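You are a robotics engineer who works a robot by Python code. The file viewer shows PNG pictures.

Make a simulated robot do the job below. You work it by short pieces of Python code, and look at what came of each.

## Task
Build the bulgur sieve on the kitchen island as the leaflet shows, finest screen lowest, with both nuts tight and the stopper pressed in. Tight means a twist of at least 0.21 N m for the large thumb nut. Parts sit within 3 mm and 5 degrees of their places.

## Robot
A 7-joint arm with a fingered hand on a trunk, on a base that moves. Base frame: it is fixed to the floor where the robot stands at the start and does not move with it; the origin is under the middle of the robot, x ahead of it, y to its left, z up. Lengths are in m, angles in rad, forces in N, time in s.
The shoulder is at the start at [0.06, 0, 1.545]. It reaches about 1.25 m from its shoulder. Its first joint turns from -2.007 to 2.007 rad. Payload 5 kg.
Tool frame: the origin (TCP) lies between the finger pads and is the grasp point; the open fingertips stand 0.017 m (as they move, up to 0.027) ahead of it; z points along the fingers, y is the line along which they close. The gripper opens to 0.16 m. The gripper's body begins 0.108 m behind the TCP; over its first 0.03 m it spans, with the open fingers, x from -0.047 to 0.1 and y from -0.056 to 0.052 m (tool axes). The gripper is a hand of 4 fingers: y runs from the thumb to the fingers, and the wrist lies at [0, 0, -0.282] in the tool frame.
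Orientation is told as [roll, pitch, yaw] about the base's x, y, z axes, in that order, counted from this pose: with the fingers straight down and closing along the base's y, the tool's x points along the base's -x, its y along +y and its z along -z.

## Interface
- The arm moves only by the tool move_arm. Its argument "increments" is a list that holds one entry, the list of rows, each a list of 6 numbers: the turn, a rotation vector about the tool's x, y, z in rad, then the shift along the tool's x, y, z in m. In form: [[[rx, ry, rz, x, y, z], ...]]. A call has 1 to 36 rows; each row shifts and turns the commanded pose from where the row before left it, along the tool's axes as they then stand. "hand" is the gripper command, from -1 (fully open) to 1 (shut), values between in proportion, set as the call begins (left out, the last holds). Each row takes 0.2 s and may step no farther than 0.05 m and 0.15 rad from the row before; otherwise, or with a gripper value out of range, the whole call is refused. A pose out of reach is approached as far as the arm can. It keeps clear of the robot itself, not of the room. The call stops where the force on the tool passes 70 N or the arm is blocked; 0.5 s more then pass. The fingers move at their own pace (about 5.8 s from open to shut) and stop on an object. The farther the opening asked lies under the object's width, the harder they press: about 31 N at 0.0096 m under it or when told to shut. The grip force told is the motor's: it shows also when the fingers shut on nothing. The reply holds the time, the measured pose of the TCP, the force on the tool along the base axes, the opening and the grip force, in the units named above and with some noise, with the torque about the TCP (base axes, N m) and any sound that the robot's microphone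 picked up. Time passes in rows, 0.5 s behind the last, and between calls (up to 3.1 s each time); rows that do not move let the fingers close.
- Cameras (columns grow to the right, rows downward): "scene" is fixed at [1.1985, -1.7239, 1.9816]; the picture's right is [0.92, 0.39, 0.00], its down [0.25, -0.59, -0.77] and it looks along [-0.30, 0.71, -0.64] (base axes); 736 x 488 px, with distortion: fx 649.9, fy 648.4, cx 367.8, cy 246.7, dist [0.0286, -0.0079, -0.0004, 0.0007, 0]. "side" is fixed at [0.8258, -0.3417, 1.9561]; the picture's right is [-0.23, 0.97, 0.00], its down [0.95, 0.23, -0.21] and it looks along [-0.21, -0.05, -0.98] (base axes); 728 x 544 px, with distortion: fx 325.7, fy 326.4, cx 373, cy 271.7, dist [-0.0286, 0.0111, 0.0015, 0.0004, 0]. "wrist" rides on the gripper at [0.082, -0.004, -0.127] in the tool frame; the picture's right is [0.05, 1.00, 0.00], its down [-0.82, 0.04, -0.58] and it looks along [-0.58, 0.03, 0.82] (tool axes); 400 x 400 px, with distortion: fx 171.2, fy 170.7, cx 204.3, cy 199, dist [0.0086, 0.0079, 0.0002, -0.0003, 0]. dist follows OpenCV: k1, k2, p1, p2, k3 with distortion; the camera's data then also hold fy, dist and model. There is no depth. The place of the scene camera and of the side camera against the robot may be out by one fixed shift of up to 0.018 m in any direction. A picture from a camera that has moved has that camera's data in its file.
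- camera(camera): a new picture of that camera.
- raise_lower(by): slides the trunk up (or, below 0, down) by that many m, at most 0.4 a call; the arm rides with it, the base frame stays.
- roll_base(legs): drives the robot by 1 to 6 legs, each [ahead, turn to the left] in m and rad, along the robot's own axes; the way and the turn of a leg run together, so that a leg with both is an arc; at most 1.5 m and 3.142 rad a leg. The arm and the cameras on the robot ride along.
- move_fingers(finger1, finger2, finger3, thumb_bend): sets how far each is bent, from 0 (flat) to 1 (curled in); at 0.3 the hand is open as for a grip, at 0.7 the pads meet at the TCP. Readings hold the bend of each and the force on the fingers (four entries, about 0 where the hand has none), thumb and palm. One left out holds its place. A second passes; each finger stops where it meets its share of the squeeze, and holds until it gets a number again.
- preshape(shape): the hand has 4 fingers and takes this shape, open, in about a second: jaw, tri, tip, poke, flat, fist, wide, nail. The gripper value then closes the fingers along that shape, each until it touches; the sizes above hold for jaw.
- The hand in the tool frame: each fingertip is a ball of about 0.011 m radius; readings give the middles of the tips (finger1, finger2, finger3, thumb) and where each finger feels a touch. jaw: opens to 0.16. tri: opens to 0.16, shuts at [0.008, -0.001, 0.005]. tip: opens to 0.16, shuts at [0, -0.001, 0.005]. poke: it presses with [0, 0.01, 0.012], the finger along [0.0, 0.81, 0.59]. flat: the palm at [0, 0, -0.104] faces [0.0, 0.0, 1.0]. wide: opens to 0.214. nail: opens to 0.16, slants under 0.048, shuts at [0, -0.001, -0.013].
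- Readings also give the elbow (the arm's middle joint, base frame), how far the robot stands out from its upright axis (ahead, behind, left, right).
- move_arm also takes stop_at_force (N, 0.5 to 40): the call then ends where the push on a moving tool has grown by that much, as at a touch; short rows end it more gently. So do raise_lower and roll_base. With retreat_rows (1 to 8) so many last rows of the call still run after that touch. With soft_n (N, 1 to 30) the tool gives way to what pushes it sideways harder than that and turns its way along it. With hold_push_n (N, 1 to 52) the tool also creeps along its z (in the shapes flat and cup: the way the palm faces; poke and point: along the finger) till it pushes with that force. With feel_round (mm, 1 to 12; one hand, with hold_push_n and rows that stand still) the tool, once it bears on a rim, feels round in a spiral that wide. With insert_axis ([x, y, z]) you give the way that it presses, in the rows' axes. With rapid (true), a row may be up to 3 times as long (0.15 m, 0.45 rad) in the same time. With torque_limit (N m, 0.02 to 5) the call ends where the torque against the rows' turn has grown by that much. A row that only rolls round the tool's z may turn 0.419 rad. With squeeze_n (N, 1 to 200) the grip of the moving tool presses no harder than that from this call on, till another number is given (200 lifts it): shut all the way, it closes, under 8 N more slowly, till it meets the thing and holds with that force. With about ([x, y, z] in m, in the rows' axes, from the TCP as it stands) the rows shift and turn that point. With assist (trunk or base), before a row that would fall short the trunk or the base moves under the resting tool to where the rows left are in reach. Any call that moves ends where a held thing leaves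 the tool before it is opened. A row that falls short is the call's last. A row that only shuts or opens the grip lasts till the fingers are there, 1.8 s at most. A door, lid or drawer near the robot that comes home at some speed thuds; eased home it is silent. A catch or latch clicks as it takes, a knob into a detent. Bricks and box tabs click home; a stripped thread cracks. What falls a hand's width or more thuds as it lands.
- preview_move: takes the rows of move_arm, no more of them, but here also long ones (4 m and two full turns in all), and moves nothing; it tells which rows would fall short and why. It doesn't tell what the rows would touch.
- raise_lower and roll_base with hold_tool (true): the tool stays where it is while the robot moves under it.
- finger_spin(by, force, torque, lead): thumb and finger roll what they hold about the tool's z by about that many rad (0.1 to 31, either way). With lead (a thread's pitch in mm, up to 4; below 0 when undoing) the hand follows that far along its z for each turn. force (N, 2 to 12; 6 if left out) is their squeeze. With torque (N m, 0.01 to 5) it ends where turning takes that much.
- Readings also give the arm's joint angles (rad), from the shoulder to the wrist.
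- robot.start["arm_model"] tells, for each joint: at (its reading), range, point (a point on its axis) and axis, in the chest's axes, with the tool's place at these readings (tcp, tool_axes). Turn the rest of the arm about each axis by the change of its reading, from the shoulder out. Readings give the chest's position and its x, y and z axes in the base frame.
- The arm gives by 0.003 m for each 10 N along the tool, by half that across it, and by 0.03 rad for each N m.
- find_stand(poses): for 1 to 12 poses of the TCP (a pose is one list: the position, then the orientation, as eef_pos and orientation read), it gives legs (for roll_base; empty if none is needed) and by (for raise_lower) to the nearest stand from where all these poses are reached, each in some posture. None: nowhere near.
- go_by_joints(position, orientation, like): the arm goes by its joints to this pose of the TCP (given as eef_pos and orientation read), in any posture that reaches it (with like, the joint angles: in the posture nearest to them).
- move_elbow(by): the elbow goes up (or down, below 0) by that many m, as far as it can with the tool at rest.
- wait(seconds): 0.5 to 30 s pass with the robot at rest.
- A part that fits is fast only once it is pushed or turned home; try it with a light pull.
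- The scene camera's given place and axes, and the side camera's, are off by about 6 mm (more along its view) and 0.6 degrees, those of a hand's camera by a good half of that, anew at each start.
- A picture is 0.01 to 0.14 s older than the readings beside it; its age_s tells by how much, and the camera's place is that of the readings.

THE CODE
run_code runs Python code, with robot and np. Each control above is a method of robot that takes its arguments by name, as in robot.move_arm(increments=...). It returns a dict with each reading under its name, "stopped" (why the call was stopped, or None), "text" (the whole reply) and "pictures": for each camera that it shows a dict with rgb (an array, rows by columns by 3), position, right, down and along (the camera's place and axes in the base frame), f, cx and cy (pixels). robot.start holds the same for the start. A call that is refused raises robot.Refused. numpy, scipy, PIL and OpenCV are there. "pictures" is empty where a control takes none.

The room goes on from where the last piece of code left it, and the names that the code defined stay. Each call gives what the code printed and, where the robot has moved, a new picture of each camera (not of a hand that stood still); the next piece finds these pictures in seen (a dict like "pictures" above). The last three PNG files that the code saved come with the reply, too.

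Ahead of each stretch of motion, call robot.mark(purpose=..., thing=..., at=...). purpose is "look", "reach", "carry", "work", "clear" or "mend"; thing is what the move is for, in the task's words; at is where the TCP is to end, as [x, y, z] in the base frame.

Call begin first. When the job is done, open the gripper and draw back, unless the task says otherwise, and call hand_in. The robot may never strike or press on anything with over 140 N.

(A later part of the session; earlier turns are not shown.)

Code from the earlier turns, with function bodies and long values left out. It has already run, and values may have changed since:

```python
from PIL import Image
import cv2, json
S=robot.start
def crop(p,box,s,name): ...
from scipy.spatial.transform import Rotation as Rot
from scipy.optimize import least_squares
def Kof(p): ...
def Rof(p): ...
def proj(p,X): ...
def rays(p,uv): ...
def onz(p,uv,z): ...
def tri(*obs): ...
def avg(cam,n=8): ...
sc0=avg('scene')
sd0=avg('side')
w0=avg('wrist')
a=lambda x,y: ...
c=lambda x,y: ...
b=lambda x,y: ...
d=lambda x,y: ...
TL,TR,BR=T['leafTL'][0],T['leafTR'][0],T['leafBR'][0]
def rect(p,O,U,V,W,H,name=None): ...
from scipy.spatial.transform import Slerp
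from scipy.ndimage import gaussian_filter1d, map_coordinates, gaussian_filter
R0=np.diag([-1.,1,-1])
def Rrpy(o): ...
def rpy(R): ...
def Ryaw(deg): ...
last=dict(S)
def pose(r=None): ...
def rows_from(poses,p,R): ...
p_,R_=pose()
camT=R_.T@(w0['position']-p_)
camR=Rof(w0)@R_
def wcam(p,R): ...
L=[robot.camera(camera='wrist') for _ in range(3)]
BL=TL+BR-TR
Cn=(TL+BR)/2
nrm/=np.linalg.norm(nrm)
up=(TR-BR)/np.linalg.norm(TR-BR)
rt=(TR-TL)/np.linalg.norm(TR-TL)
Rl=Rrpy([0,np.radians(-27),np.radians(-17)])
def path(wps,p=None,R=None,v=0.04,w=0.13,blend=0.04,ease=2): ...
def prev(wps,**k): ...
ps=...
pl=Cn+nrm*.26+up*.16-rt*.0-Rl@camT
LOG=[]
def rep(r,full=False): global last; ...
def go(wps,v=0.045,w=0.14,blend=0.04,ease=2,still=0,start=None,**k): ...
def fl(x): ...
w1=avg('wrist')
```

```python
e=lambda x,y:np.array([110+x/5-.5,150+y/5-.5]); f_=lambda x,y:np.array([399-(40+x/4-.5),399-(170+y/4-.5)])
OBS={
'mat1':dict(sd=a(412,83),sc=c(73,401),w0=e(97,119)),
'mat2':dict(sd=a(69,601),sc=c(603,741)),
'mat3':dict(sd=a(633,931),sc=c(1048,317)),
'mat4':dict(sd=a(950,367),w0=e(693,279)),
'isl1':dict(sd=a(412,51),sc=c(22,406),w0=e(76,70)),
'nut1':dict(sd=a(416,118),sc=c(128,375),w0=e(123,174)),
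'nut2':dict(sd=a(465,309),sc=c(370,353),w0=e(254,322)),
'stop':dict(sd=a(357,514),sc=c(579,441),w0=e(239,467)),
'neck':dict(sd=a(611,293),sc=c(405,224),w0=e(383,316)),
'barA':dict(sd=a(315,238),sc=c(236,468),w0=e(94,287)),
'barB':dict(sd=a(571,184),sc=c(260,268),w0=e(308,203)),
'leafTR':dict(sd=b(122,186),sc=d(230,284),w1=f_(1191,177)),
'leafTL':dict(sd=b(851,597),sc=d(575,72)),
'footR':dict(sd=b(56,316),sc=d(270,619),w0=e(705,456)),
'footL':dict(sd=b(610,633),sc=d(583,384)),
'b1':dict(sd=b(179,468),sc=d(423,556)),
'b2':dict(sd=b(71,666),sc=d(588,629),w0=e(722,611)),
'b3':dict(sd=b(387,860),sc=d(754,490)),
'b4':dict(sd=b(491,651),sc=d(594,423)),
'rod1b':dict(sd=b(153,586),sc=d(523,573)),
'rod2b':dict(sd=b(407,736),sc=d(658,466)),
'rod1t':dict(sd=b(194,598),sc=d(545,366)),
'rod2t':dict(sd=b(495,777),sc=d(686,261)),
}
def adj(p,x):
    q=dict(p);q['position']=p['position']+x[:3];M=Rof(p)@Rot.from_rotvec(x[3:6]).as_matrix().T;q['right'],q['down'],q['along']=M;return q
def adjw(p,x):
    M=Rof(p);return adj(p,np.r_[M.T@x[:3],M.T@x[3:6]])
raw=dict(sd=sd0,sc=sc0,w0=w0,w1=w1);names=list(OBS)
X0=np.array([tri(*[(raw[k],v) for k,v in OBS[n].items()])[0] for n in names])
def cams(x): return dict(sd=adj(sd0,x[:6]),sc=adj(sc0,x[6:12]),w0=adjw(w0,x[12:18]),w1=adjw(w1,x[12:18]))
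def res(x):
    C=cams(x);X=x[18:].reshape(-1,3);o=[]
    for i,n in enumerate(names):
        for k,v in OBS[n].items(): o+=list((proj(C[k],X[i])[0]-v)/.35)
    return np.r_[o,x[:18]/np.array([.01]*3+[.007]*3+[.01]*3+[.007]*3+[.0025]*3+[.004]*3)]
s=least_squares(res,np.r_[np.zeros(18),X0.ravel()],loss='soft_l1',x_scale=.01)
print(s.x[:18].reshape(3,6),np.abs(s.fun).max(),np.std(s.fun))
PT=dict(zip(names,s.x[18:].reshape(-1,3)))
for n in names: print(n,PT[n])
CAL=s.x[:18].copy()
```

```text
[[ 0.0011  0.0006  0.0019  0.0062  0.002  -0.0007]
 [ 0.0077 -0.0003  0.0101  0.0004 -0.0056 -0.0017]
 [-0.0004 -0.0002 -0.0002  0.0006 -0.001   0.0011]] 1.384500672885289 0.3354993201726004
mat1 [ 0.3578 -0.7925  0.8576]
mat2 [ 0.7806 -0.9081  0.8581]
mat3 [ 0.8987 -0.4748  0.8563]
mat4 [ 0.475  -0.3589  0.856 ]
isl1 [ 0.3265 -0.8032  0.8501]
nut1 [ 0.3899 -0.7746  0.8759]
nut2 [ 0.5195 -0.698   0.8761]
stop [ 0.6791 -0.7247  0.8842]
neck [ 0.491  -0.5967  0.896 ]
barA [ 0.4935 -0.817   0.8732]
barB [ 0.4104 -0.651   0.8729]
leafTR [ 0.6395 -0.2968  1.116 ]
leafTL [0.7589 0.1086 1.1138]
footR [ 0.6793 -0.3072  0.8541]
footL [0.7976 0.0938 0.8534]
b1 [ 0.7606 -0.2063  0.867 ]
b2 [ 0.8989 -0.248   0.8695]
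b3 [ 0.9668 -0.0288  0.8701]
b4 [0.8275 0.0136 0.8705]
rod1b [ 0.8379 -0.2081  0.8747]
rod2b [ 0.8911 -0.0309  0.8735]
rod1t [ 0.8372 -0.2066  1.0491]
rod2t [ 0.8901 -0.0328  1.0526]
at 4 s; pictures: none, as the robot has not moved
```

```python
def cal(p,name):
    return adj(p,CAL[:6]) if name=='side' else adj(p,CAL[6:12]) if name=='scene' else adjw(p,CAL[12:18])
def circ(cx,cy,z,r,a0=0,a1=360,n=72):
    t=np.radians(np.linspace(a0,a1,n,endpoint=(a1-a0)<360));return np.c_[cx+r*np.cos(t),cy+r*np.sin(t),np.full(n,z)]
def show(p,box,s,curves=(),pts=(),name=None,gamma=1.):
    x0,y0,x1,y1=[int(round(v)) for v in box]
    src=p.get('rgbf',p['rgb']).astype(np.float32)
    M=np.array([[s,0,s*(.5-x0)-.5],[0,s,s*(.5-y0)-.5]],float)
    im=cv2.warpAffine(src,M,(int((x1-x0)*s),int((y1-y0)*s)),flags=cv2.INTER_CUBIC)
    im=(255*(np.clip(im,0,255)/255)**gamma).astype(np.uint8).copy()
    cols=[(0,255,255),(255,0,255),(0,255,0),(255,60,0),(80,80,255),(255,255,0)]
    for i,X in enumerate(curves):
        uv=(proj(p,X)+.5-[x0,y0])*s-.5
        for u in uv:
            if np.all(np.abs(u)<1e4): cv2.circle(im,(int(round(u[0]*8)),int(round(u[1]*8))),10,cols[i%6],-1,cv2.LINE_AA,3)
    for i,U in enumerate(pts):
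        for u in (np.array(U).reshape(-1,2)+.5-[x0,y0])*s-.5: cv2.drawMarker(im,(int(round(u[0])),int(round(u[1]))),cols[(i+3)%6],cv2.MARKER_CROSS,5,1)
    if name: Image.fromarray(im).save(name)
    return im
def around(p,X,hw,hh=None):
    u=proj(p,X)[0];hh=hh or hw;u=np.round(u);return (u[0]-hw,u[1]-hh,u[0]+hw,u[1]+hh)
def edges(p,X,feat,rng=2.5,sign=-1,thr=4,closed=True):
    """edge points along outward normals of projected curve X; feat(img)->scalar; sign -1: falls outward"""
    F=feat(p.get('rgbf',p['rgb']).astype(float));uv=proj(p,X)
    tg=np.gradient(uv,axis=0);nr=np.c_[tg[:,1],-tg[:,0]];nr/=np.linalg.norm(nr,axis=1)[:,None]
    if np.sum(nr*(uv-uv.mean(0)))<0: nr=-nr
    ss=np.arange(-rng-1,rng+1.01,.1);out=[];H,W=F.shape
    for u,n in zip(uv,nr):
        q=u+ss[:,None]*n
        if q.min()<1 or q[:,0].max()>W-2 or q[:,1].max()>H-2: continue
        pr=map_coordinates(F,[q[:,1],q[:,0]],order=1);g=gaussian_filter1d(pr,6,order=1,mode='nearest')*10
        g=np.abs(g) if sign==0 else g*sign
        k=10+np.argmax(g[10:-10])
        if g[k]>thr and 10<k<len(ss)-11: out.append(q[k])
    return np.array(out).reshape(-1,2)
def fitc(X,r=None):
    c0=X[:,:2].mean(0)
    A=np.c_[2*X[:,:2],np.ones(len(X))];so=np.linalg.lstsq(A,(X[:,:2]**2).sum(1),rcond=None)[0];c0=so[:2]
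    f=lambda x:np.linalg.norm(X[:,:2]-x[:2],axis=1)-(r or x[2])
    s=least_squares(f,np.r_[c0,np.linalg.norm(X[:,:2]-c0,axis=1).mean()],loss='cauchy',f_scale=.0006,x_scale=.001)
    return np.r_[s.x[:2],r or s.x[2],np.median(np.abs(s.fun)),len(X)]
lum=lambda I:I.mean(2)
FE=dict(yel=lambda I:(I[...,0]+I[...,1])/2-I[...,2],red=lambda I:I[...,0]-I[...,1],blue=lambda I:I[...,2]-I[...,0],pan=lambda I:I[...,0]-I[...,2],lid=lum,green=lambda I:I[...,1]-I[...,0])
sd=cal(sd0,'side');sc=cal(sc0,'scene');wa=cal(w0,'wrist');wb=cal(w1,'wrist')
G={}
for n,u,z,r in [('pan',(797,393),.893,.0625),('yel',(329,376),.872,.067),('red',(510,476),.872,.067),('blue',(696,580),.872,.067),('lid',(616,305),.872,.066),('r1',(206,549),.888,.062),('r2',(391,655),.888,.062),('r3',(582,765),.888,.062)]:
    c0=onz(sd,a(*u),z)[0];fe=FE.get(n,lum)
    E1=edges(sd,circ(*c0,r),fe,1.5);E2=edges(sc,circ(*c0,r,15,215),fe,2)
    def rs(x): return np.r_[np.linalg.norm(onz(sd,E1,x[2])[:,:2]-x[:2],axis=1)-x[3],np.linalg.norm(onz(sc,E2,x[2])[:,:2]-x[:2],axis=1)-x[3]]
    s=least_squares(rs,np.r_[c0,r],loss='cauchy',f_scale=.0007,x_scale=.001);G[n]=s.x
    print(n,s.x,np.median(np.abs(s.fun)).round(5),fitc(onz(sd,E1,s.x[2])),fitc(onz(sc,E2,s.x[2])))
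cv=[circ(*g) for g in G.values()]+[circ(g[0],g[1],.856,g[3],200,380,30) for g in G.values()]
_=show(sc,(235,195,435,365),7,cv,name='a.png')
_=show(wb,(0,10,70,180),7,cv[:8],name='b.png')
```

```text
pan [ 0.5292 -0.455   0.8934  0.0622] 0.00056 [ 0.5289 -0.455   0.0622  0.0003 72.    ] [ 0.5306 -0.4547  0.0626  0.0005 72.    ]
yel [ 0.589  -0.7758  0.8763  0.0686] 0.00045 [ 0.589  -0.7758  0.0685  0.0005 72.    ] [ 0.589  -0.7761  0.0688  0.0005 59.    ]
red [ 0.6278 -0.6338  0.8768  0.0688] 0.00027 [ 0.6278 -0.6337  0.0689  0.0003 72.    ] [ 0.6277 -0.6334  0.0684  0.0002 66.    ]
blue [ 0.6667 -0.4921  0.8762  0.0687] 0.00034 [ 0.667  -0.4919  0.0688  0.0002 72.    ] [ 0.6663 -0.4918  0.0685  0.0003 72.    ]
lid [ 0.4909 -0.5964  0.8722  0.0674] 0.00028 [ 0.4908 -0.5965  0.0674  0.0003 72.    ] [ 0.491  -0.5964  0.0674  0.0003 72.    ]
r1 [ 0.7263 -0.8134  0.8928  0.0624] 0.00027 [ 0.7262 -0.8134  0.0625  0.0003 63.    ] [ 0.7261 -0.8132  0.0622  0.0002 63.    ]
r2 [ 0.7652 -0.6717  0.893   0.0626] 0.00026 [ 0.7651 -0.6718  0.0627  0.0003 72.    ] [ 0.765  -0.6713  0.0622  0.0002 57.    ]
r3 [ 0.8041 -0.5299  0.8931  0.0626] 0.00036 [ 0.804  -0.5299  0.0627  0.0003 72.    ] [ 0.8037 -0.53    0.0621  0.0003 35.    ]
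at 4 s; pictures: a.png, b.png
```

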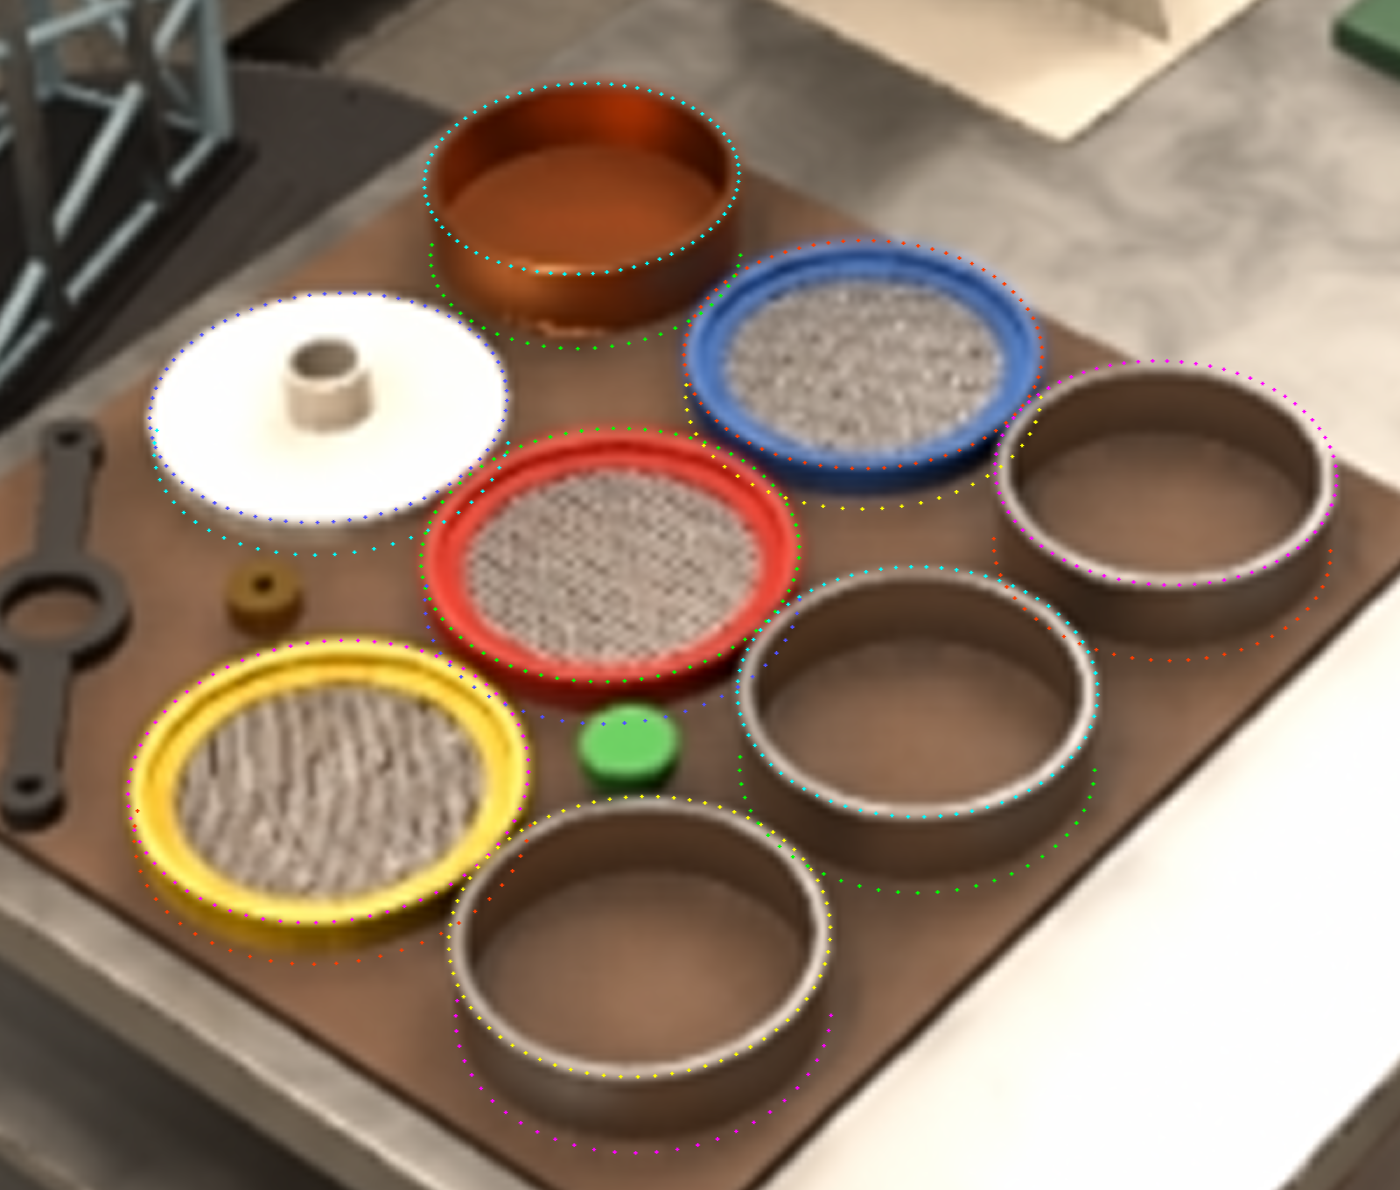

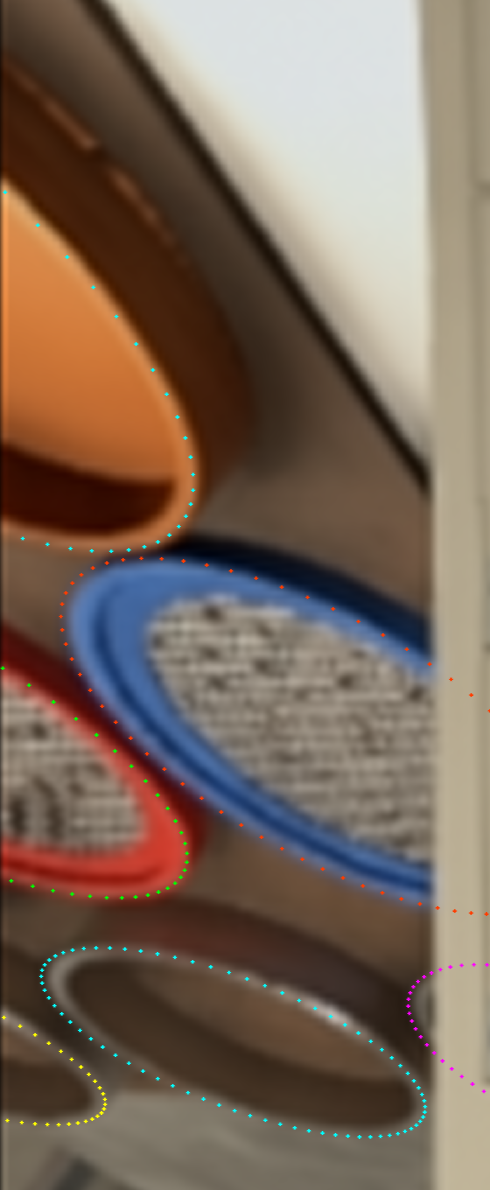

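```python
robot.mark(purpose='reach',thing='pan',at=[0.52,-0.635,1.17])
r=rep(robot.roll_base(legs=[[0,-0.8],[0.21,0]]),True)
w2=avg('wrist');sd2=avg('side');sc2=avg('scene')
_=show(cal(w2,'wrist'),(100,0,400,200),4,cv[:8],name='a.png')
```

```text
clock: 8.2
eef_pos: [0.5291, -0.6319, 1.1729]
orientation: [0.003, -0.472, -1.083]
force: [-0.4, -0.7, -0.3]
moment: [0.01, 0.04, -0.01]
grip_width: 0.1598
grasp_force: 0.0
shape: jaw
bend: [0.3, 0.3, 0.3, 0.3]
finger forces: [0.0, 0.0, 0.0, 0.0, 0.0, 0.0]
fingertips: [[0.0292, 0.0892, 0.0059], [0.0004, 0.0899, 0.0057], [-0.0298, 0.0897, 0.0059], [-0.0002, -0.0927, 0.0038]]
joint angles: [0.267, 0.756, 0.204, 2.367, 0.44, -0.487, -1.873]
elbow: [0.3806, -0.5145, 1.8755]
trunk travel left (down, up): [-0.9, 0.09]
robot x, y, heading: [0.1488, -0.1499, -0.787]
stands out: [0.681, 0.31, 0.35, 0.35]
chest position: [0.149, -0.1494, 1.5444]
chest axes: [[0.7042, -0.71, -0.0008], [0.71, 0.7042, 0.0], [0.0005, -0.0006, 1.0]]
at 8 s; pictures: scene, wrist, side, a.png
```

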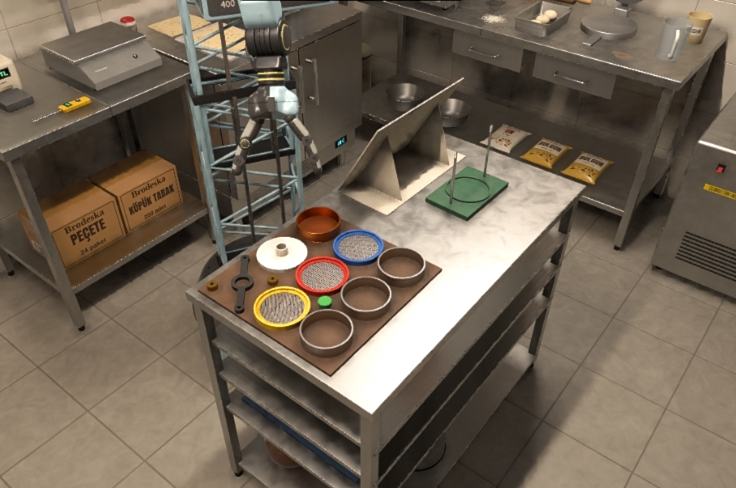

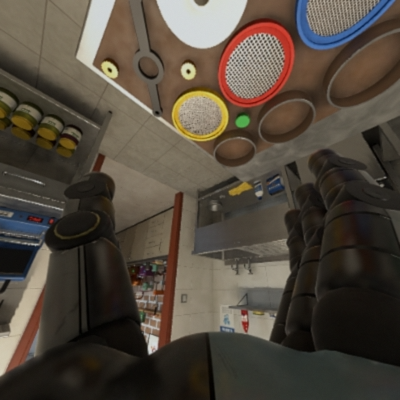

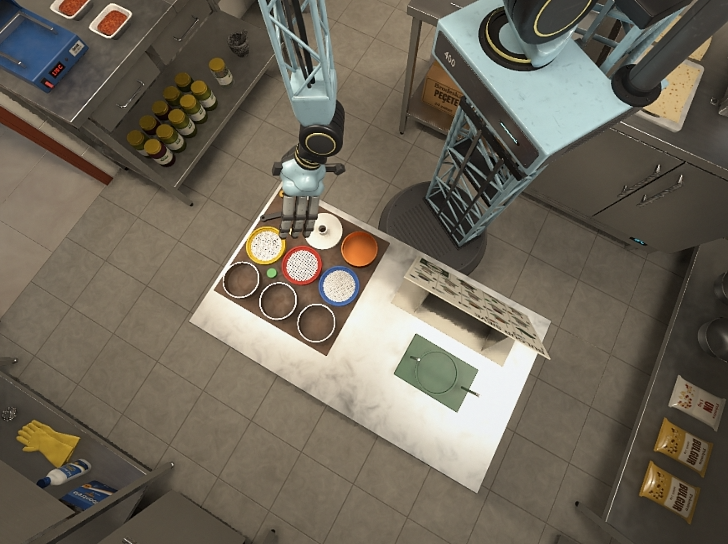

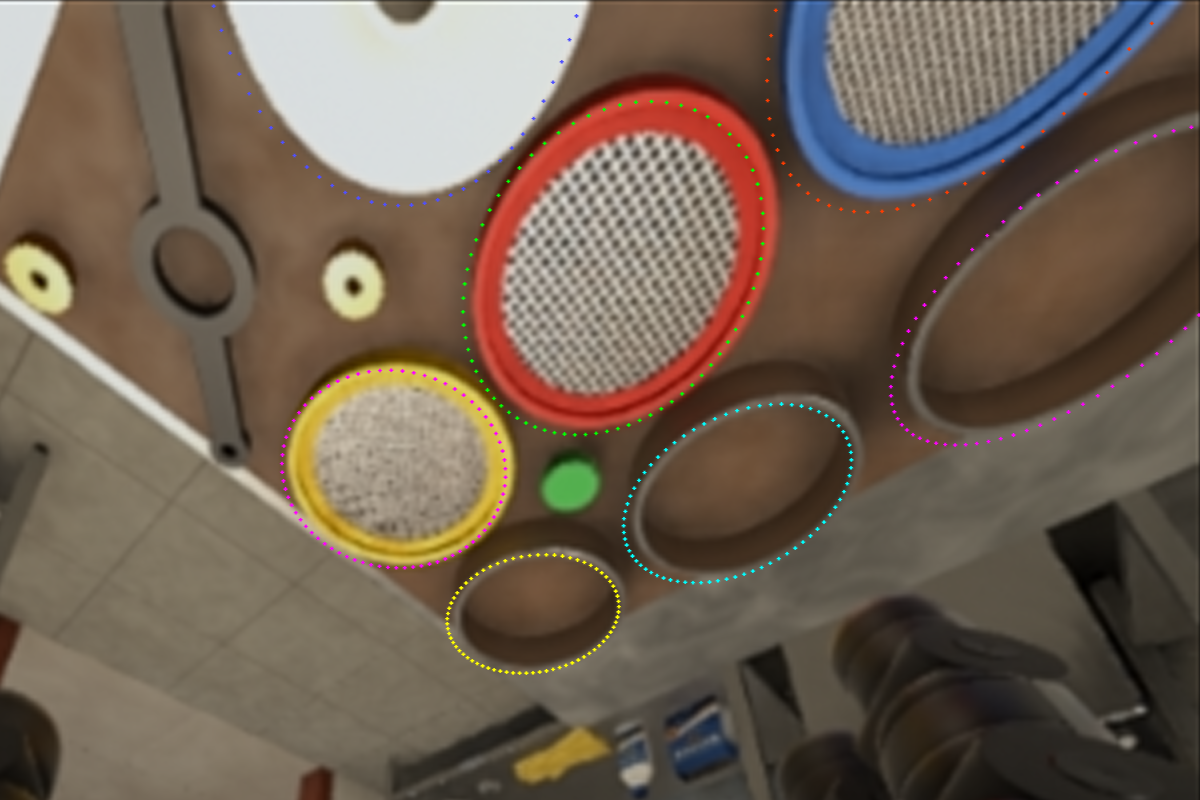

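```python
for w,l in [(w0,S),(w1,LOG[0]),(w2,LOG[1])]:
    p_,R_=pose(l);print(R_.T@(w['position']-p_),Rot.from_matrix(camR.T@Rof(w)@R_).as_rotvec())
robot.mark(purpose='reach',thing='pan',at=[0.53,-0.453,0.89])
r=go([([0.531,-0.47,1.07],Ryaw(-52)),([0.531,-0.452,0.99],Ryaw(-50))],blend=.06)
w3=avg('wrist');sd3=avg('side');sc3=avg('scene')
p_,R_=pose();print(R_.T@(w3['position']-p_),Rot.from_matrix(camR.T@Rof(w3)@R_).as_rotvec())
_=show(cal(w3,'wrist'),(50,0,350,240),4,cv[:8],name='a.png')
```

```text
[ 0.0821 -0.0064 -0.1267] [ 0. -0.  0.]
[ 0.0815 -0.0035 -0.1246] [-0.0024  0.0025 -0.0008]
[ 0.0826 -0.0045 -0.1257] [ 0.0004  0.0003 -0.0017]
t 10.5 p [0.5307, -0.4521, 0.9898] o [  0.2  -0.1 -50.2] F [-0.1, 0.3, 0.2] M [-0.01, 0.01, 0.01] w 0.1598 g 0.1 ff [0.0, 0.0, 0.0, 0.0, 0.0, 0.0] stop None
   q [-0.002, 1.108, 0.131, 2.217, 0.569, -0.213, -1.983] elb [0.5232, -0.5171, 1.7309] ["joints allow a turn about the tool's z of: [5.585, -3.316]"]
[ 0.0826 -0.0054 -0.1262] [-0.0014 -0.0004 -0.0027]
at 10 s; pictures: scene, wrist, side, a.png
```

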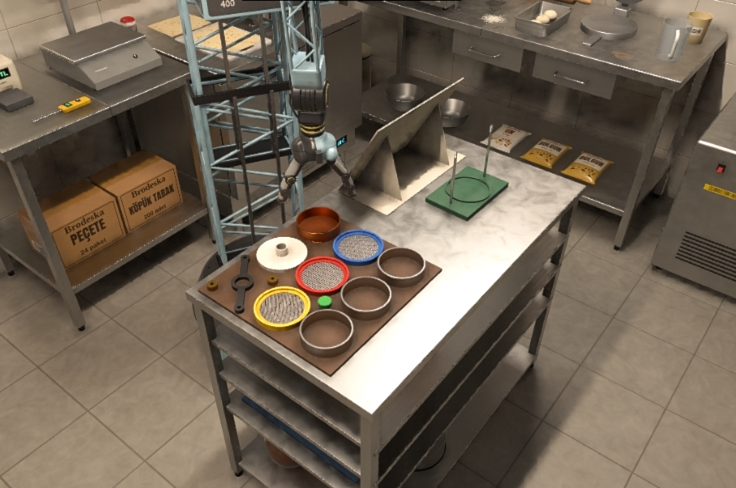

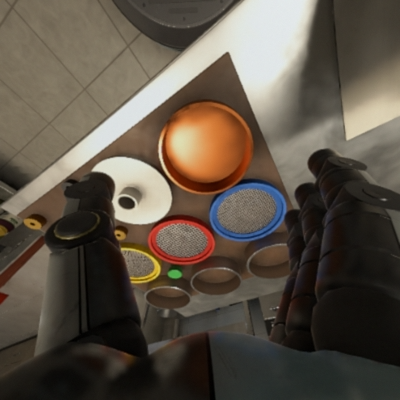

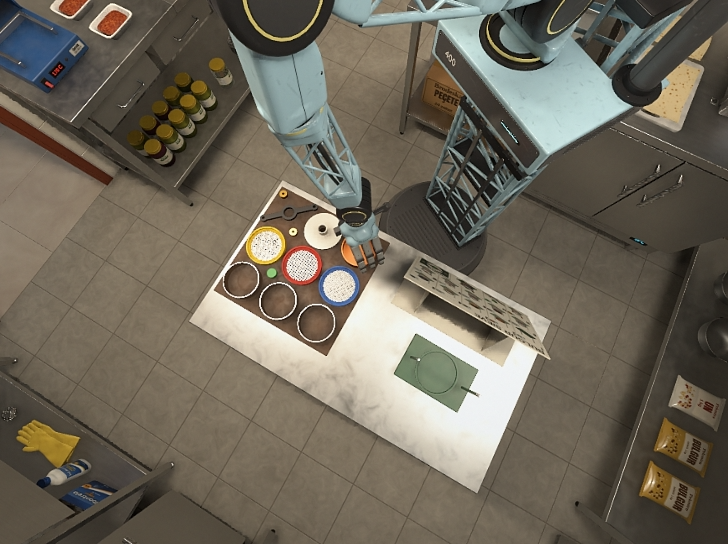

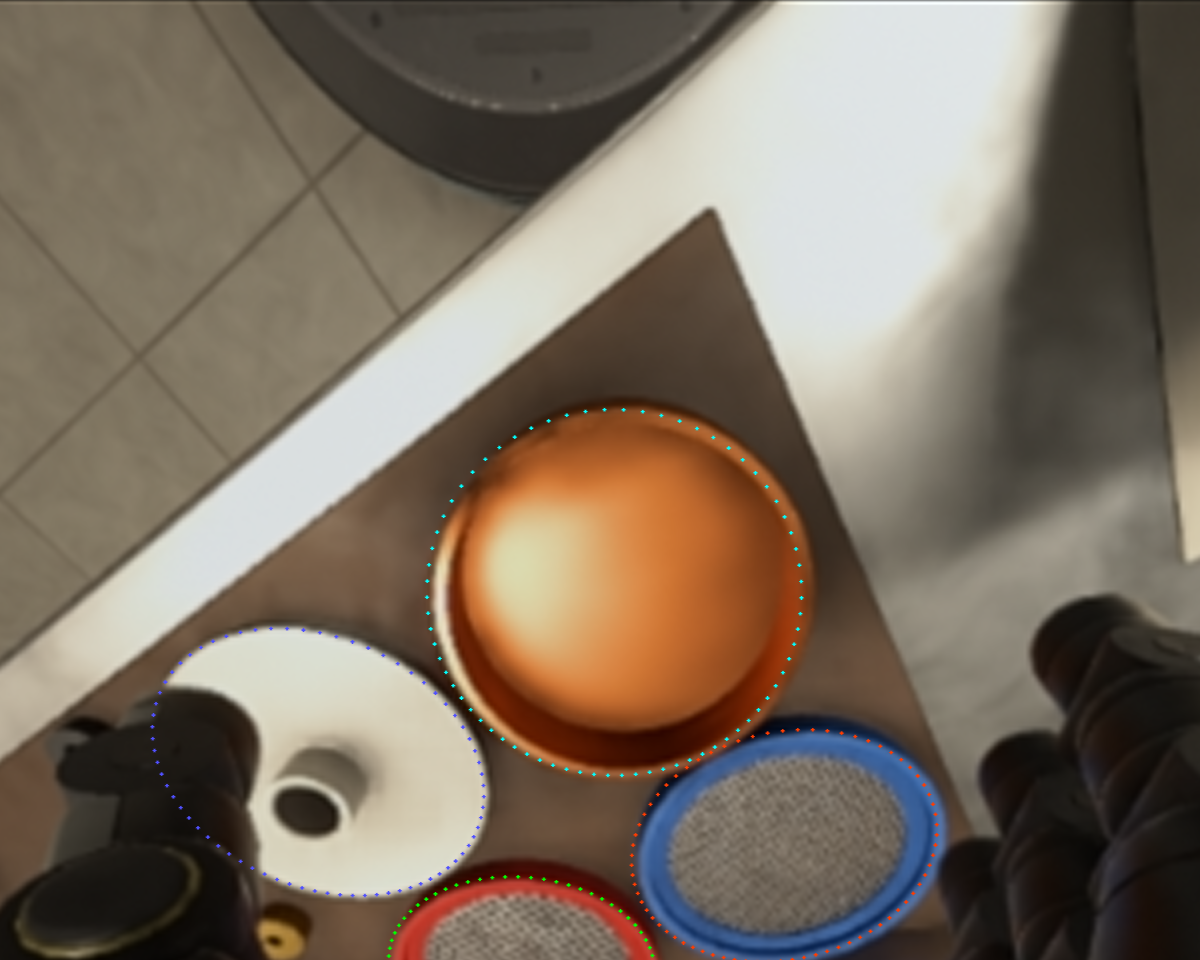

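```python
def ridge(p,X,feat=lum,rng=3,thr=3):
    F=feat(p.get('rgbf',p['rgb']).astype(float));uv=proj(p,X)
    tg=np.gradient(uv,axis=0);nr=np.c_[tg[:,1],-tg[:,0]];nr/=np.linalg.norm(nr,axis=1)[:,None]
    ss=np.arange(-rng-2,rng+2.01,.1);out=[];H,W=F.shape
    for u,n in zip(uv,nr):
        q=u+ss[:,None]*n
        if q.min()<1 or q[:,0].max()>W-2 or q[:,1].max()>H-2: continue
        pr=map_coordinates(F,[q[:,1],q[:,0]],order=1);g=-gaussian_filter1d(pr-pr.mean(),9,order=2,mode='nearest')*100
        k=20+np.argmax(g[20:-20])
        if g[k]>thr and 20<k<len(ss)-21: out.append(q[k])
    return np.array(out).reshape(-1,2)
handmask=np.zeros((400,400),np.uint8)
cv2.fillPoly(handmask,[np.array([[0,400],[0,360],[30,340],[40,225],[60,175],[90,166],[118,175],[120,240],[133,265],[152,340],[268,330],[283,270],[280,210],[293,180],[305,175],[305,148],[335,143],[400,185],[400,400]])],1)
def free(k,E):
    if k[0]!='w' or len(E)==0: return E
    return E[handmask[E[:,1].round().astype(int),E[:,0].round().astype(int)]==0]
def farang(p,g):
    dv=np.array(g[:2])-p['position'][:2];return np.degrees(np.arctan2(dv[1],dv[0]))
raw=dict(sd=sd0,sc=sc0,w0=w0,w1=w1,w2=w2,w3=w3)
g2=lambda x,y:np.array([100+x/4-.5,y/4-.5]);g3=lambda x,y:np.array([50+x/4-.5,y/4-.5])
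OBS['nut1']['w2']=g2(39,279);OBS['nut2']['w2']=g2(354,286);OBS['stop']['w2']=g2(570,486);OBS['barA']['w2']=g2(229,451)
OBS['neck']['w3']=g3(306,810);OBS['mat4']['w3']=g3(714,204);OBS['nut2']['w3']=g3(273,941)
CI={n:np.array(G[n]) for n in ('yel','red','blue','lid')}
for n in('r1','r2','r3'): CI[n]=np.r_[G[n][:3],.0595]
def blob(p,u,feat,rad):
    F=feat(p['rgbf']);yy,xx=np.mgrid[:F.shape[0],:F.shape[1]]
    m=(xx-u[0])**2+(yy-u[1])**2<rad**2;v=F[m];w=np.clip((v-np.percentile(v,30))/(v.max()-np.percentile(v,30))-.25,0,.5)
    return np.array([(xx[m]*w).sum(),(yy[m]*w).sum()])/w.sum()
def runBA(C,rng):
    global CI,PT
    wv=[k for k in raw if k[0]=='w'];EO=[]
    for k,p in C.items():
        for n,g in CI.items():
            if k=='w1' and n not in('blue','red','r3'): continue
            if (k,n) in SKIP: continue
            if n[0]=='r' and n!='red': E=ridge(p,circ(*g,n=40),rng=rng if k[0]=='w' else 1.5)
            else:
                fa=farang(p,g);E=edges(p,circ(*g,fa-100,fa+100,30),FE[n],rng if k[0]=='w' else 1.5,thr=6)
            E=free(k,E)
            if len(E)>5: EO.append((k,n,rays(raw[k],E)@Rof(raw[k]).T))
    cn=list(CI);names=list(OBS);n0=18+6*len(wv);n1=n0+3*len(names);n2=n1+4*len(cn)
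    PO={k:([i for i,n in enumerate(names) if k in OBS[n]],np.array([OBS[n][k] for n in names if k in OBS[n]])) for k in raw}
    def cams(x):
        C=dict(sd=adj(sd0,x[:6]),sc=adj(sc0,x[6:12]))
        for i,k in enumerate(wv): C[k]=adj(adjw(raw[k],x[12:18]),x[18+6*i:24+6*i])
        return C
    def res(x):
        C=cams(x);X=x[n0:n1].reshape(-1,3);Q=dict(zip(cn,x[n1:n2].reshape(-1,4)));o=[];RR={k:Rof(C[k]) for k in C}
        for k,(ii,uv) in PO.items():
            if len(ii): o.append((proj(C[k],X[ii])-uv).ravel()/.35)
        for k,n,dc in EO:
            g=Q[n];d=dc@RR[k];c0=C[k]['position'];t=(g[2]-c0[2])/d[:,2];Y=c0[:2]+d[:,:2]*t[:,None]-g[:2]
            rr=np.linalg.norm(Y,axis=1);u=Y/rr[:,None];du=(d[:,:2]*u).sum(1)
            sca=C[k]['f']/(t*dc[:,2])*np.abs(d[:,2])/np.hypot(du,d[:,2])
            bi=0 if(n[0]=='r' and n!='red') else x[n2+dict(sd=0,sc=1).get(k,2)]
            o.append(((rr-g[3])*sca-bi)/.4)
        o.append(x[:n0]/np.array([.01]*3+[.007]*3+[.01]*3+[.007]*3+[.0025]*3+[.004]*3+([.0005]*3+[.001]*3)*len(wv)));o.append(x[n2:]/.3)
        return np.concatenate(o)
    s=least_squares(res,np.r_[CAL,np.zeros(6*len(wv)),np.ravel([PT[n] for n in names]),np.ravel([CI[n] for n in cn]),0,0,0],loss='soft_l1',x_scale='jac',max_nfev=30)
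    x=s.x;CAL[:]=x[:18];PT=dict(zip(names,x[n0:n1].reshape(-1,3)));CI=dict(zip(cn,x[n1:n2].reshape(-1,4)))
    print('med',np.median(np.abs(s.fun)),'bias',x[n2:]);print(x[:n0].reshape(-1,6)*1000)
    print('sig',np.sqrt(np.diag(np.linalg.inv(s.jac.T@s.jac)))[12:18]*1000)
    return cams(x)
SKIP=set()
C={k:cal(p,dict(sd='side',sc='scene').get(k,'wrist')) for k,p in raw.items()}
C=runBA(C,4);C=runBA(C,2);C=runBA(C,1.3)
for n in CI: print(n,CI[n])
for n in PT: print(n,PT[n])
cv=[circ(*g) for g in CI.values()]
_=show(C['w3'],(80,80,320,320),5,cv,name='a.png');_=show(C['w2'],(100,0,400,200),4,cv,name='b.png')
```

```text
med 0.2844311881943456 bias [-0.0661 -0.0722 -0.088 ]
[[ 2.9927 -1.6453 -0.3103  9.4194  4.2185 -1.716 ]
 [ 9.534  -2.3272  5.0546  1.3344 -2.5708 -2.7878]
 [-1.9754  0.3729  5.039  10.1472 -3.725   0.3179]
 [ 0.9643  0.1417  0.7534  7.8671 -1.3512  0.1915]
 [-0.2835  0.1113 -0.4023  0.4868  0.4461 -0.337 ]
 [ 0.0942 -2.3081 -0.0531 -0.3843  2.0299 -0.1397]
 [-0.404   0.294  -0.0613  0.0983  0.6094 -0.2006]]
sig [1.7492 1.6874 2.3757 1.9299 2.2408 1.7416]
med 0.2654537467143098 bias [-0.0786 -0.0692 -0.1129]
[[ 2.6998 -0.9141 -0.8388  8.634   4.0466 -1.7556]
 [ 8.9389 -1.9213  5.3061  1.133  -2.8967 -2.809 ]
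 [-2.0335  0.3536  5.17    9.9972 -3.5452  0.4977]
 [ 0.8438  0.1421  0.7023  7.5124 -1.2588  0.2412]
 [-0.2511  0.1192 -0.2699  0.66    0.3656 -0.0897]
 [ 0.0737 -2.3281 -0.1613 -0.4212  2.1549 -0.3028]
 [-0.3787  0.2783 -0.026   0.0461  0.811  -0.2832]]
sig [1.7267 1.6695 2.3795 1.9019 2.2416 1.7524]
med 0.25880819652727827 bias [-0.0776 -0.083  -0.1173]
[[ 2.5029 -0.8845 -0.8297  8.5988  3.9638 -1.8526]
 [ 8.2759 -1.6349  5.3866  1.1207 -3.1421 -2.9472]
 [-2.0466  0.3967  5.0212  9.9857 -3.5577  0.493 ]
 [ 0.8715  0.1404  0.7274  7.7212 -1.2558  0.2466]
 [-0.2527  0.1257 -0.2748  0.6366  0.402  -0.0449]
 [ 0.0748 -2.3937 -0.1649 -0.4073  2.0825 -0.3109]
 [-0.3832  0.2715 -0.0244  0.0169  0.7803 -0.3334]]
sig [1.7306 1.673  2.3694 1.8909 2.2335 1.7398]
yel [ 0.5877 -0.7743  0.8741  0.0684]
red [ 0.6265 -0.6328  0.8747  0.0685]
blue [ 0.6657 -0.4916  0.8744  0.0685]
lid [ 0.4899 -0.5955  0.8698  0.0677]
r1 [ 0.725  -0.8126  0.8885  0.0601]
r2 [ 0.764  -0.6709  0.8888  0.06  ]
r3 [ 0.8032 -0.529   0.8894  0.0603]
mat1 [ 0.356  -0.7906  0.8542]
mat2 [ 0.779  -0.9071  0.8538]
mat3 [ 0.8979 -0.4738  0.8523]
mat4 [ 0.4749 -0.3572  0.852 ]
isl1 [ 0.3249 -0.8013  0.8469]
nut1 [ 0.3883 -0.7728  0.8725]
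nut2 [ 0.5179 -0.6965  0.8728]
stop [ 0.6768 -0.7227  0.8785]
neck [ 0.4894 -0.5953  0.8925]
barA [ 0.4919 -0.8153  0.8693]
barB [ 0.4089 -0.6495  0.8697]
leafTR [ 0.6396 -0.2961  1.1138]
leafTL [0.7591 0.1101 1.1108]
footR [ 0.6782 -0.306   0.8501]
footL [0.7972 0.0958 0.8498]
b1 [ 0.7599 -0.2049  0.8636]
b2 [ 0.8983 -0.2468  0.8647]
b3 [ 0.9666 -0.0273  0.8661]
b4 [0.8272 0.0153 0.8669]
rod1b [ 0.8373 -0.2068  0.871 ]
rod2b [ 0.8908 -0.0293  0.8697]
rod1t [ 0.837  -0.2057  1.0458]
rod2t [ 0.8902 -0.0317  1.0491]
at 10 s; pictures: a.png, b.png
```

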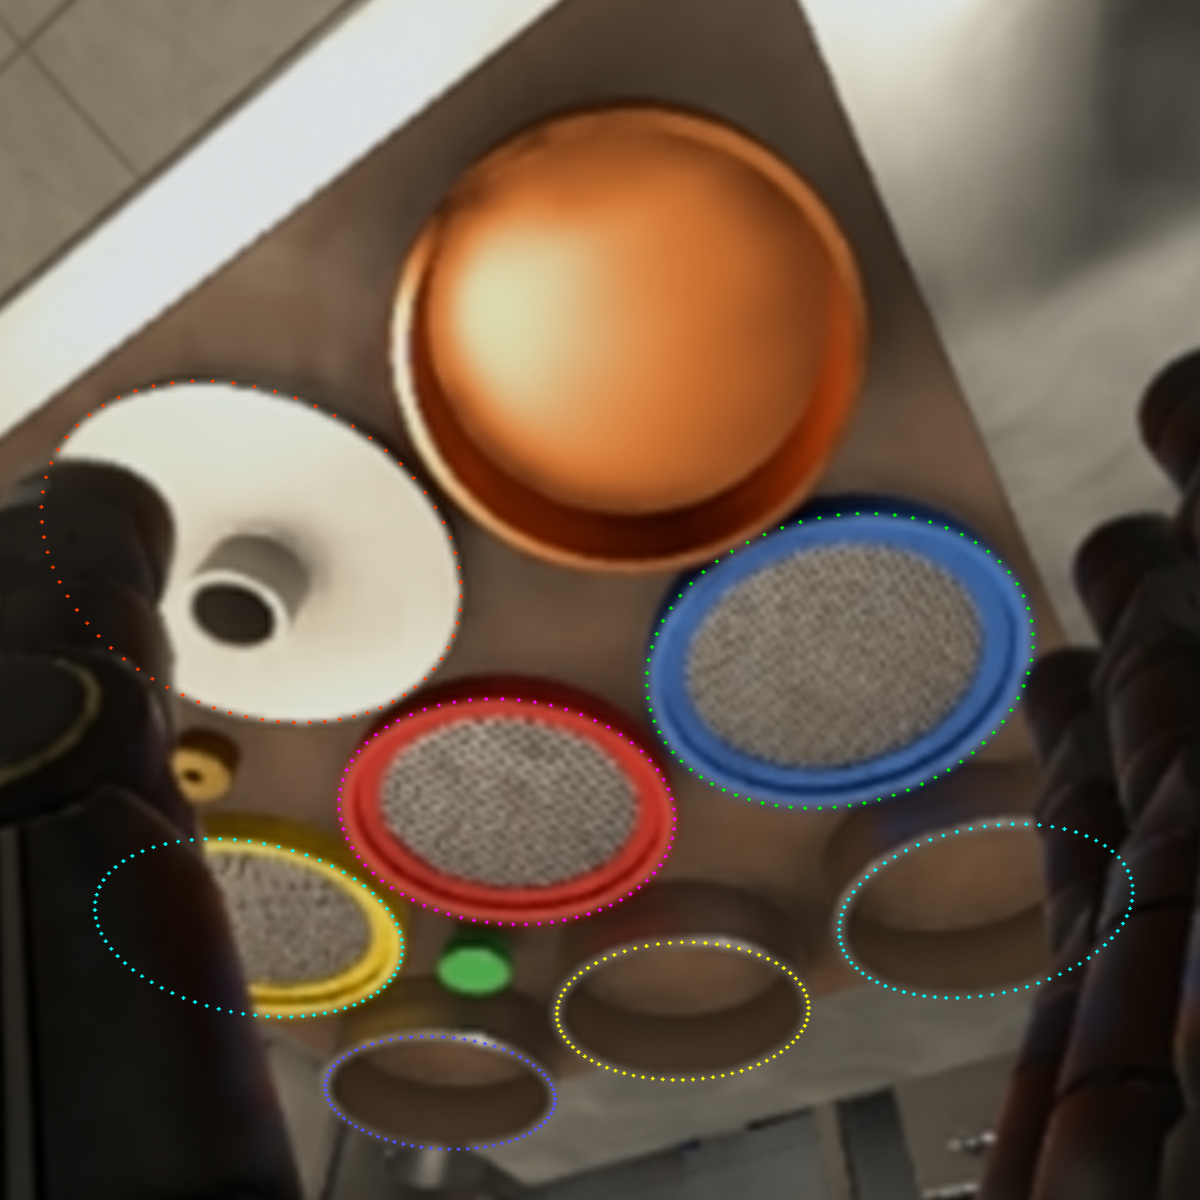

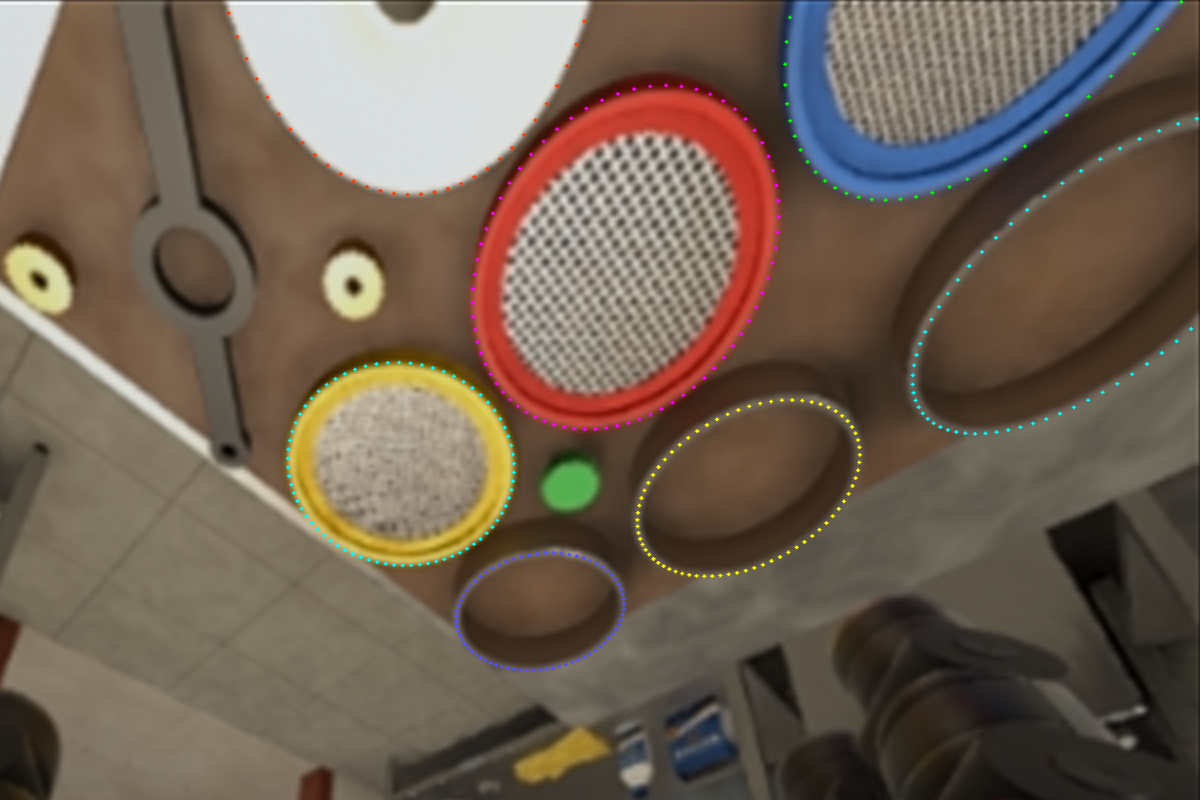

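```python
import inspect
SIGV=[.0012]*3+[.003]*3
def runBA(C,rng):
    global CI,PT
    wv=[k for k in raw if k[0]=='w'];EO=[]
    for k,p in C.items():
        for n,g in CI.items():
            if k=='w1' and n not in('blue','red','r3'): continue
            if (k,n) in SKIP: continue
            if n[0]=='r' and n!='red': E=ridge(p,circ(*g,n=40),rng=rng if k[0]=='w' else 1.5)
            else:
                fa=farang(p,g);E=edges(p,circ(*g,fa-100,fa+100,30),FE[n],rng if k[0]=='w' else 1.5,thr=6)
            E=free(k,E)
            if len(E)>5: EO.append((k,n,rays(raw[k],E)@Rof(raw[k]).T))
    cn=list(CI);names=list(OBS);n0=18+6*len(wv);n1=n0+3*len(names);n2=n1+4*len(cn)
    PO={k:([i for i,n in enumerate(names) if k in OBS[n]],np.array([OBS[n][k] for n in names if k in OBS[n]])) for k in raw}
    def cams(x):
        C=dict(sd=adj(sd0,x[:6]),sc=adj(sc0,x[6:12]))
        for i,k in enumerate(wv): C[k]=adj(adjw(raw[k],x[12:18]),x[18+6*i:24+6*i])
        return C
    def res(x):
        C=cams(x);X=x[n0:n1].reshape(-1,3);Q=dict(zip(cn,x[n1:n2].reshape(-1,4)));o=[];RR={k:Rof(C[k]) for k in C}
        for k,(ii,uv) in PO.items():
            if len(ii): o.append((proj(C[k],X[ii])-uv).ravel()/.35)
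        for k,n,dc in EO:
            g=Q[n];d=dc@RR[k];c0=C[k]['position'];t=(g[2]-c0[2])/d[:,2];Y=c0[:2]+d[:,:2]*t[:,None]-g[:2]
            rr=np.linalg.norm(Y,axis=1);u=Y/rr[:,None];du=(d[:,:2]*u).sum(1)
            sca=C[k]['f']/(t*dc[:,2])*np.abs(d[:,2])/np.hypot(du,d[:,2])
            bi=0 if(n[0]=='r' and n!='red') else x[n2+dict(sd=0,sc=1).get(k,2)]
            o.append(((rr-g[3])*sca-bi)/.4)
        o.append(np.array([Q[i][2]-Q[j][2] for i,j in[('yel','red'),('red','blue'),('r1','r2'),('r2','r3')]])/.0002)
        o.append(np.diff(X[:4,2])/.0007)
        o.append(x[:n0]/np.array([.01]*3+[.007]*3+[.01]*3+[.007]*3+[.0025]*3+[.004]*3+SIGV*len(wv)));o.append(x[n2:]/.3)
        return np.concatenate(o)
    s=least_squares(res,np.r_[CAL,np.zeros(6*len(wv)),np.ravel([PT[n] for n in names]),np.ravel([CI[n] for n in cn]),0,0,0],loss='soft_l1',x_scale='jac',max_nfev=30)
    x=s.x;CAL[:]=x[:18];PT=dict(zip(names,x[n0:n1].reshape(-1,3)));CI=dict(zip(cn,x[n1:n2].reshape(-1,4)))
    print('med',np.median(np.abs(s.fun)),'bias',x[n2:]);print((x[:n0].reshape(-1,6)*1000).round(1))
    return cams(x)
C=runBA(C,1.3)
for n in CI: print(n,CI[n])
sd,sc=C['sd'],C['sc']
zt=CI['r3'][2]
E=edges(C['w3'],circ(.528,-.454,zt,.062),lambda I:I[...,0],3);print('pan w3',fitc(onz(C['w3'],E,zt)),'unadj',fitc(onz(cal(w3,'wrist'),E,zt)))
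E=edges(sd,circ(.528,-.454,zt,.062),FE['pan'],1.5);gp=fitc(onz(sd,E,zt));print('pan side',gp)
# bottom of rings (inner far edge) in the scene camera
for n in('r1','r2','r3'):
    g=CI[n];E=edges(sc,circ(g[0],g[1],.857,.058,70,160,20),lum,2,thr=2)
    print(n,least_squares(lambda z:np.linalg.norm(onz(sc,E,z[0])[:,:2]-g[:2],axis=1)-.058,[.857]).x)
p_,R_=pose();tips=np.array(last['fingertips'])@R_.T+p_
wc=cal(w3,'wrist')
def sph(p,X,r):
    d=X-p['position'];d/=np.linalg.norm(d);u=np.cross(d,[1,0,0]);u/=np.linalg.norm(u);v=np.cross(d,u);t=np.linspace(0,6.28,30)
    return X+r*(np.outer(np.cos(t),u)+np.outer(np.sin(t),v))
_=show(wc,(40,130,360,260),4,[sph(wc,t,.011) for t in tips],name='a.png',gamma=.6)
B0=(PT['rod1b']+PT['rod2b'])/2;print(B0,[PT[k] for k in('rod1b','rod2b','rod1t','rod2t')])
i1=show(sd,around(sd,B0,50,35),10,[circ(B0[0],B0[1],.869,.063,n=24)]);i2=show(sc,around(sc,B0,50,35),10,[circ(B0[0],B0[1],.869,.063,n=24)])
Image.fromarray(np.vstack([i1,i2])).save('b.png')
```

```text
med 0.27446402476568865 bias [-0.0852 -0.1037 -0.0944]
[[ 1.6 -0.1 -2.5  9.   6.6 -2.6]
 [ 4.2  3.4  4.4  0.2 -1.7 -3.8]
 [-1.7  0.5  2.  12.6 -3.9 -0.4]
 [ 2.6  0.2  1.5 11.3  0.8  0. ]
 [-0.6  0.3 -0.5  0.9  0.5  1. ]
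 [ 0.3 -3.2  0.1 -1.3  5.6 -1.1]
 [-1.3  0.8 -0.7 -1.4  2.9 -2.1]]
yel [ 0.5841 -0.7719  0.8757  0.0682]
red [ 0.6231 -0.6308  0.8758  0.0685]
blue [ 0.6622 -0.49    0.8757  0.0682]
lid [ 0.4869 -0.5936  0.8714  0.0676]
r1 [ 0.7212 -0.8101  0.8897  0.0599]
r2 [ 0.7602 -0.6688  0.8898  0.0598]
r3 [ 0.7995 -0.5273  0.8901  0.0601]
pan w3 [ 0.5275 -0.4538  0.0629  0.0002 71.    ] unadj [ 0.5299 -0.4544  0.0632  0.0002 71.    ]
pan side [ 0.5245 -0.4522  0.0622  0.0002 72.    ]
r1 [0.8577]
r2 [0.8577]
r3 [0.8577]
[ 0.8605 -0.1173  0.8708] [array([ 0.8338, -0.2059,  0.8716]), array([ 0.8872, -0.0287,  0.87  ]), array([ 0.8338, -0.2049,  1.0461]), array([ 0.8871, -0.0312,  1.0492])]
at 10 s; pictures: a.png, b.png
```

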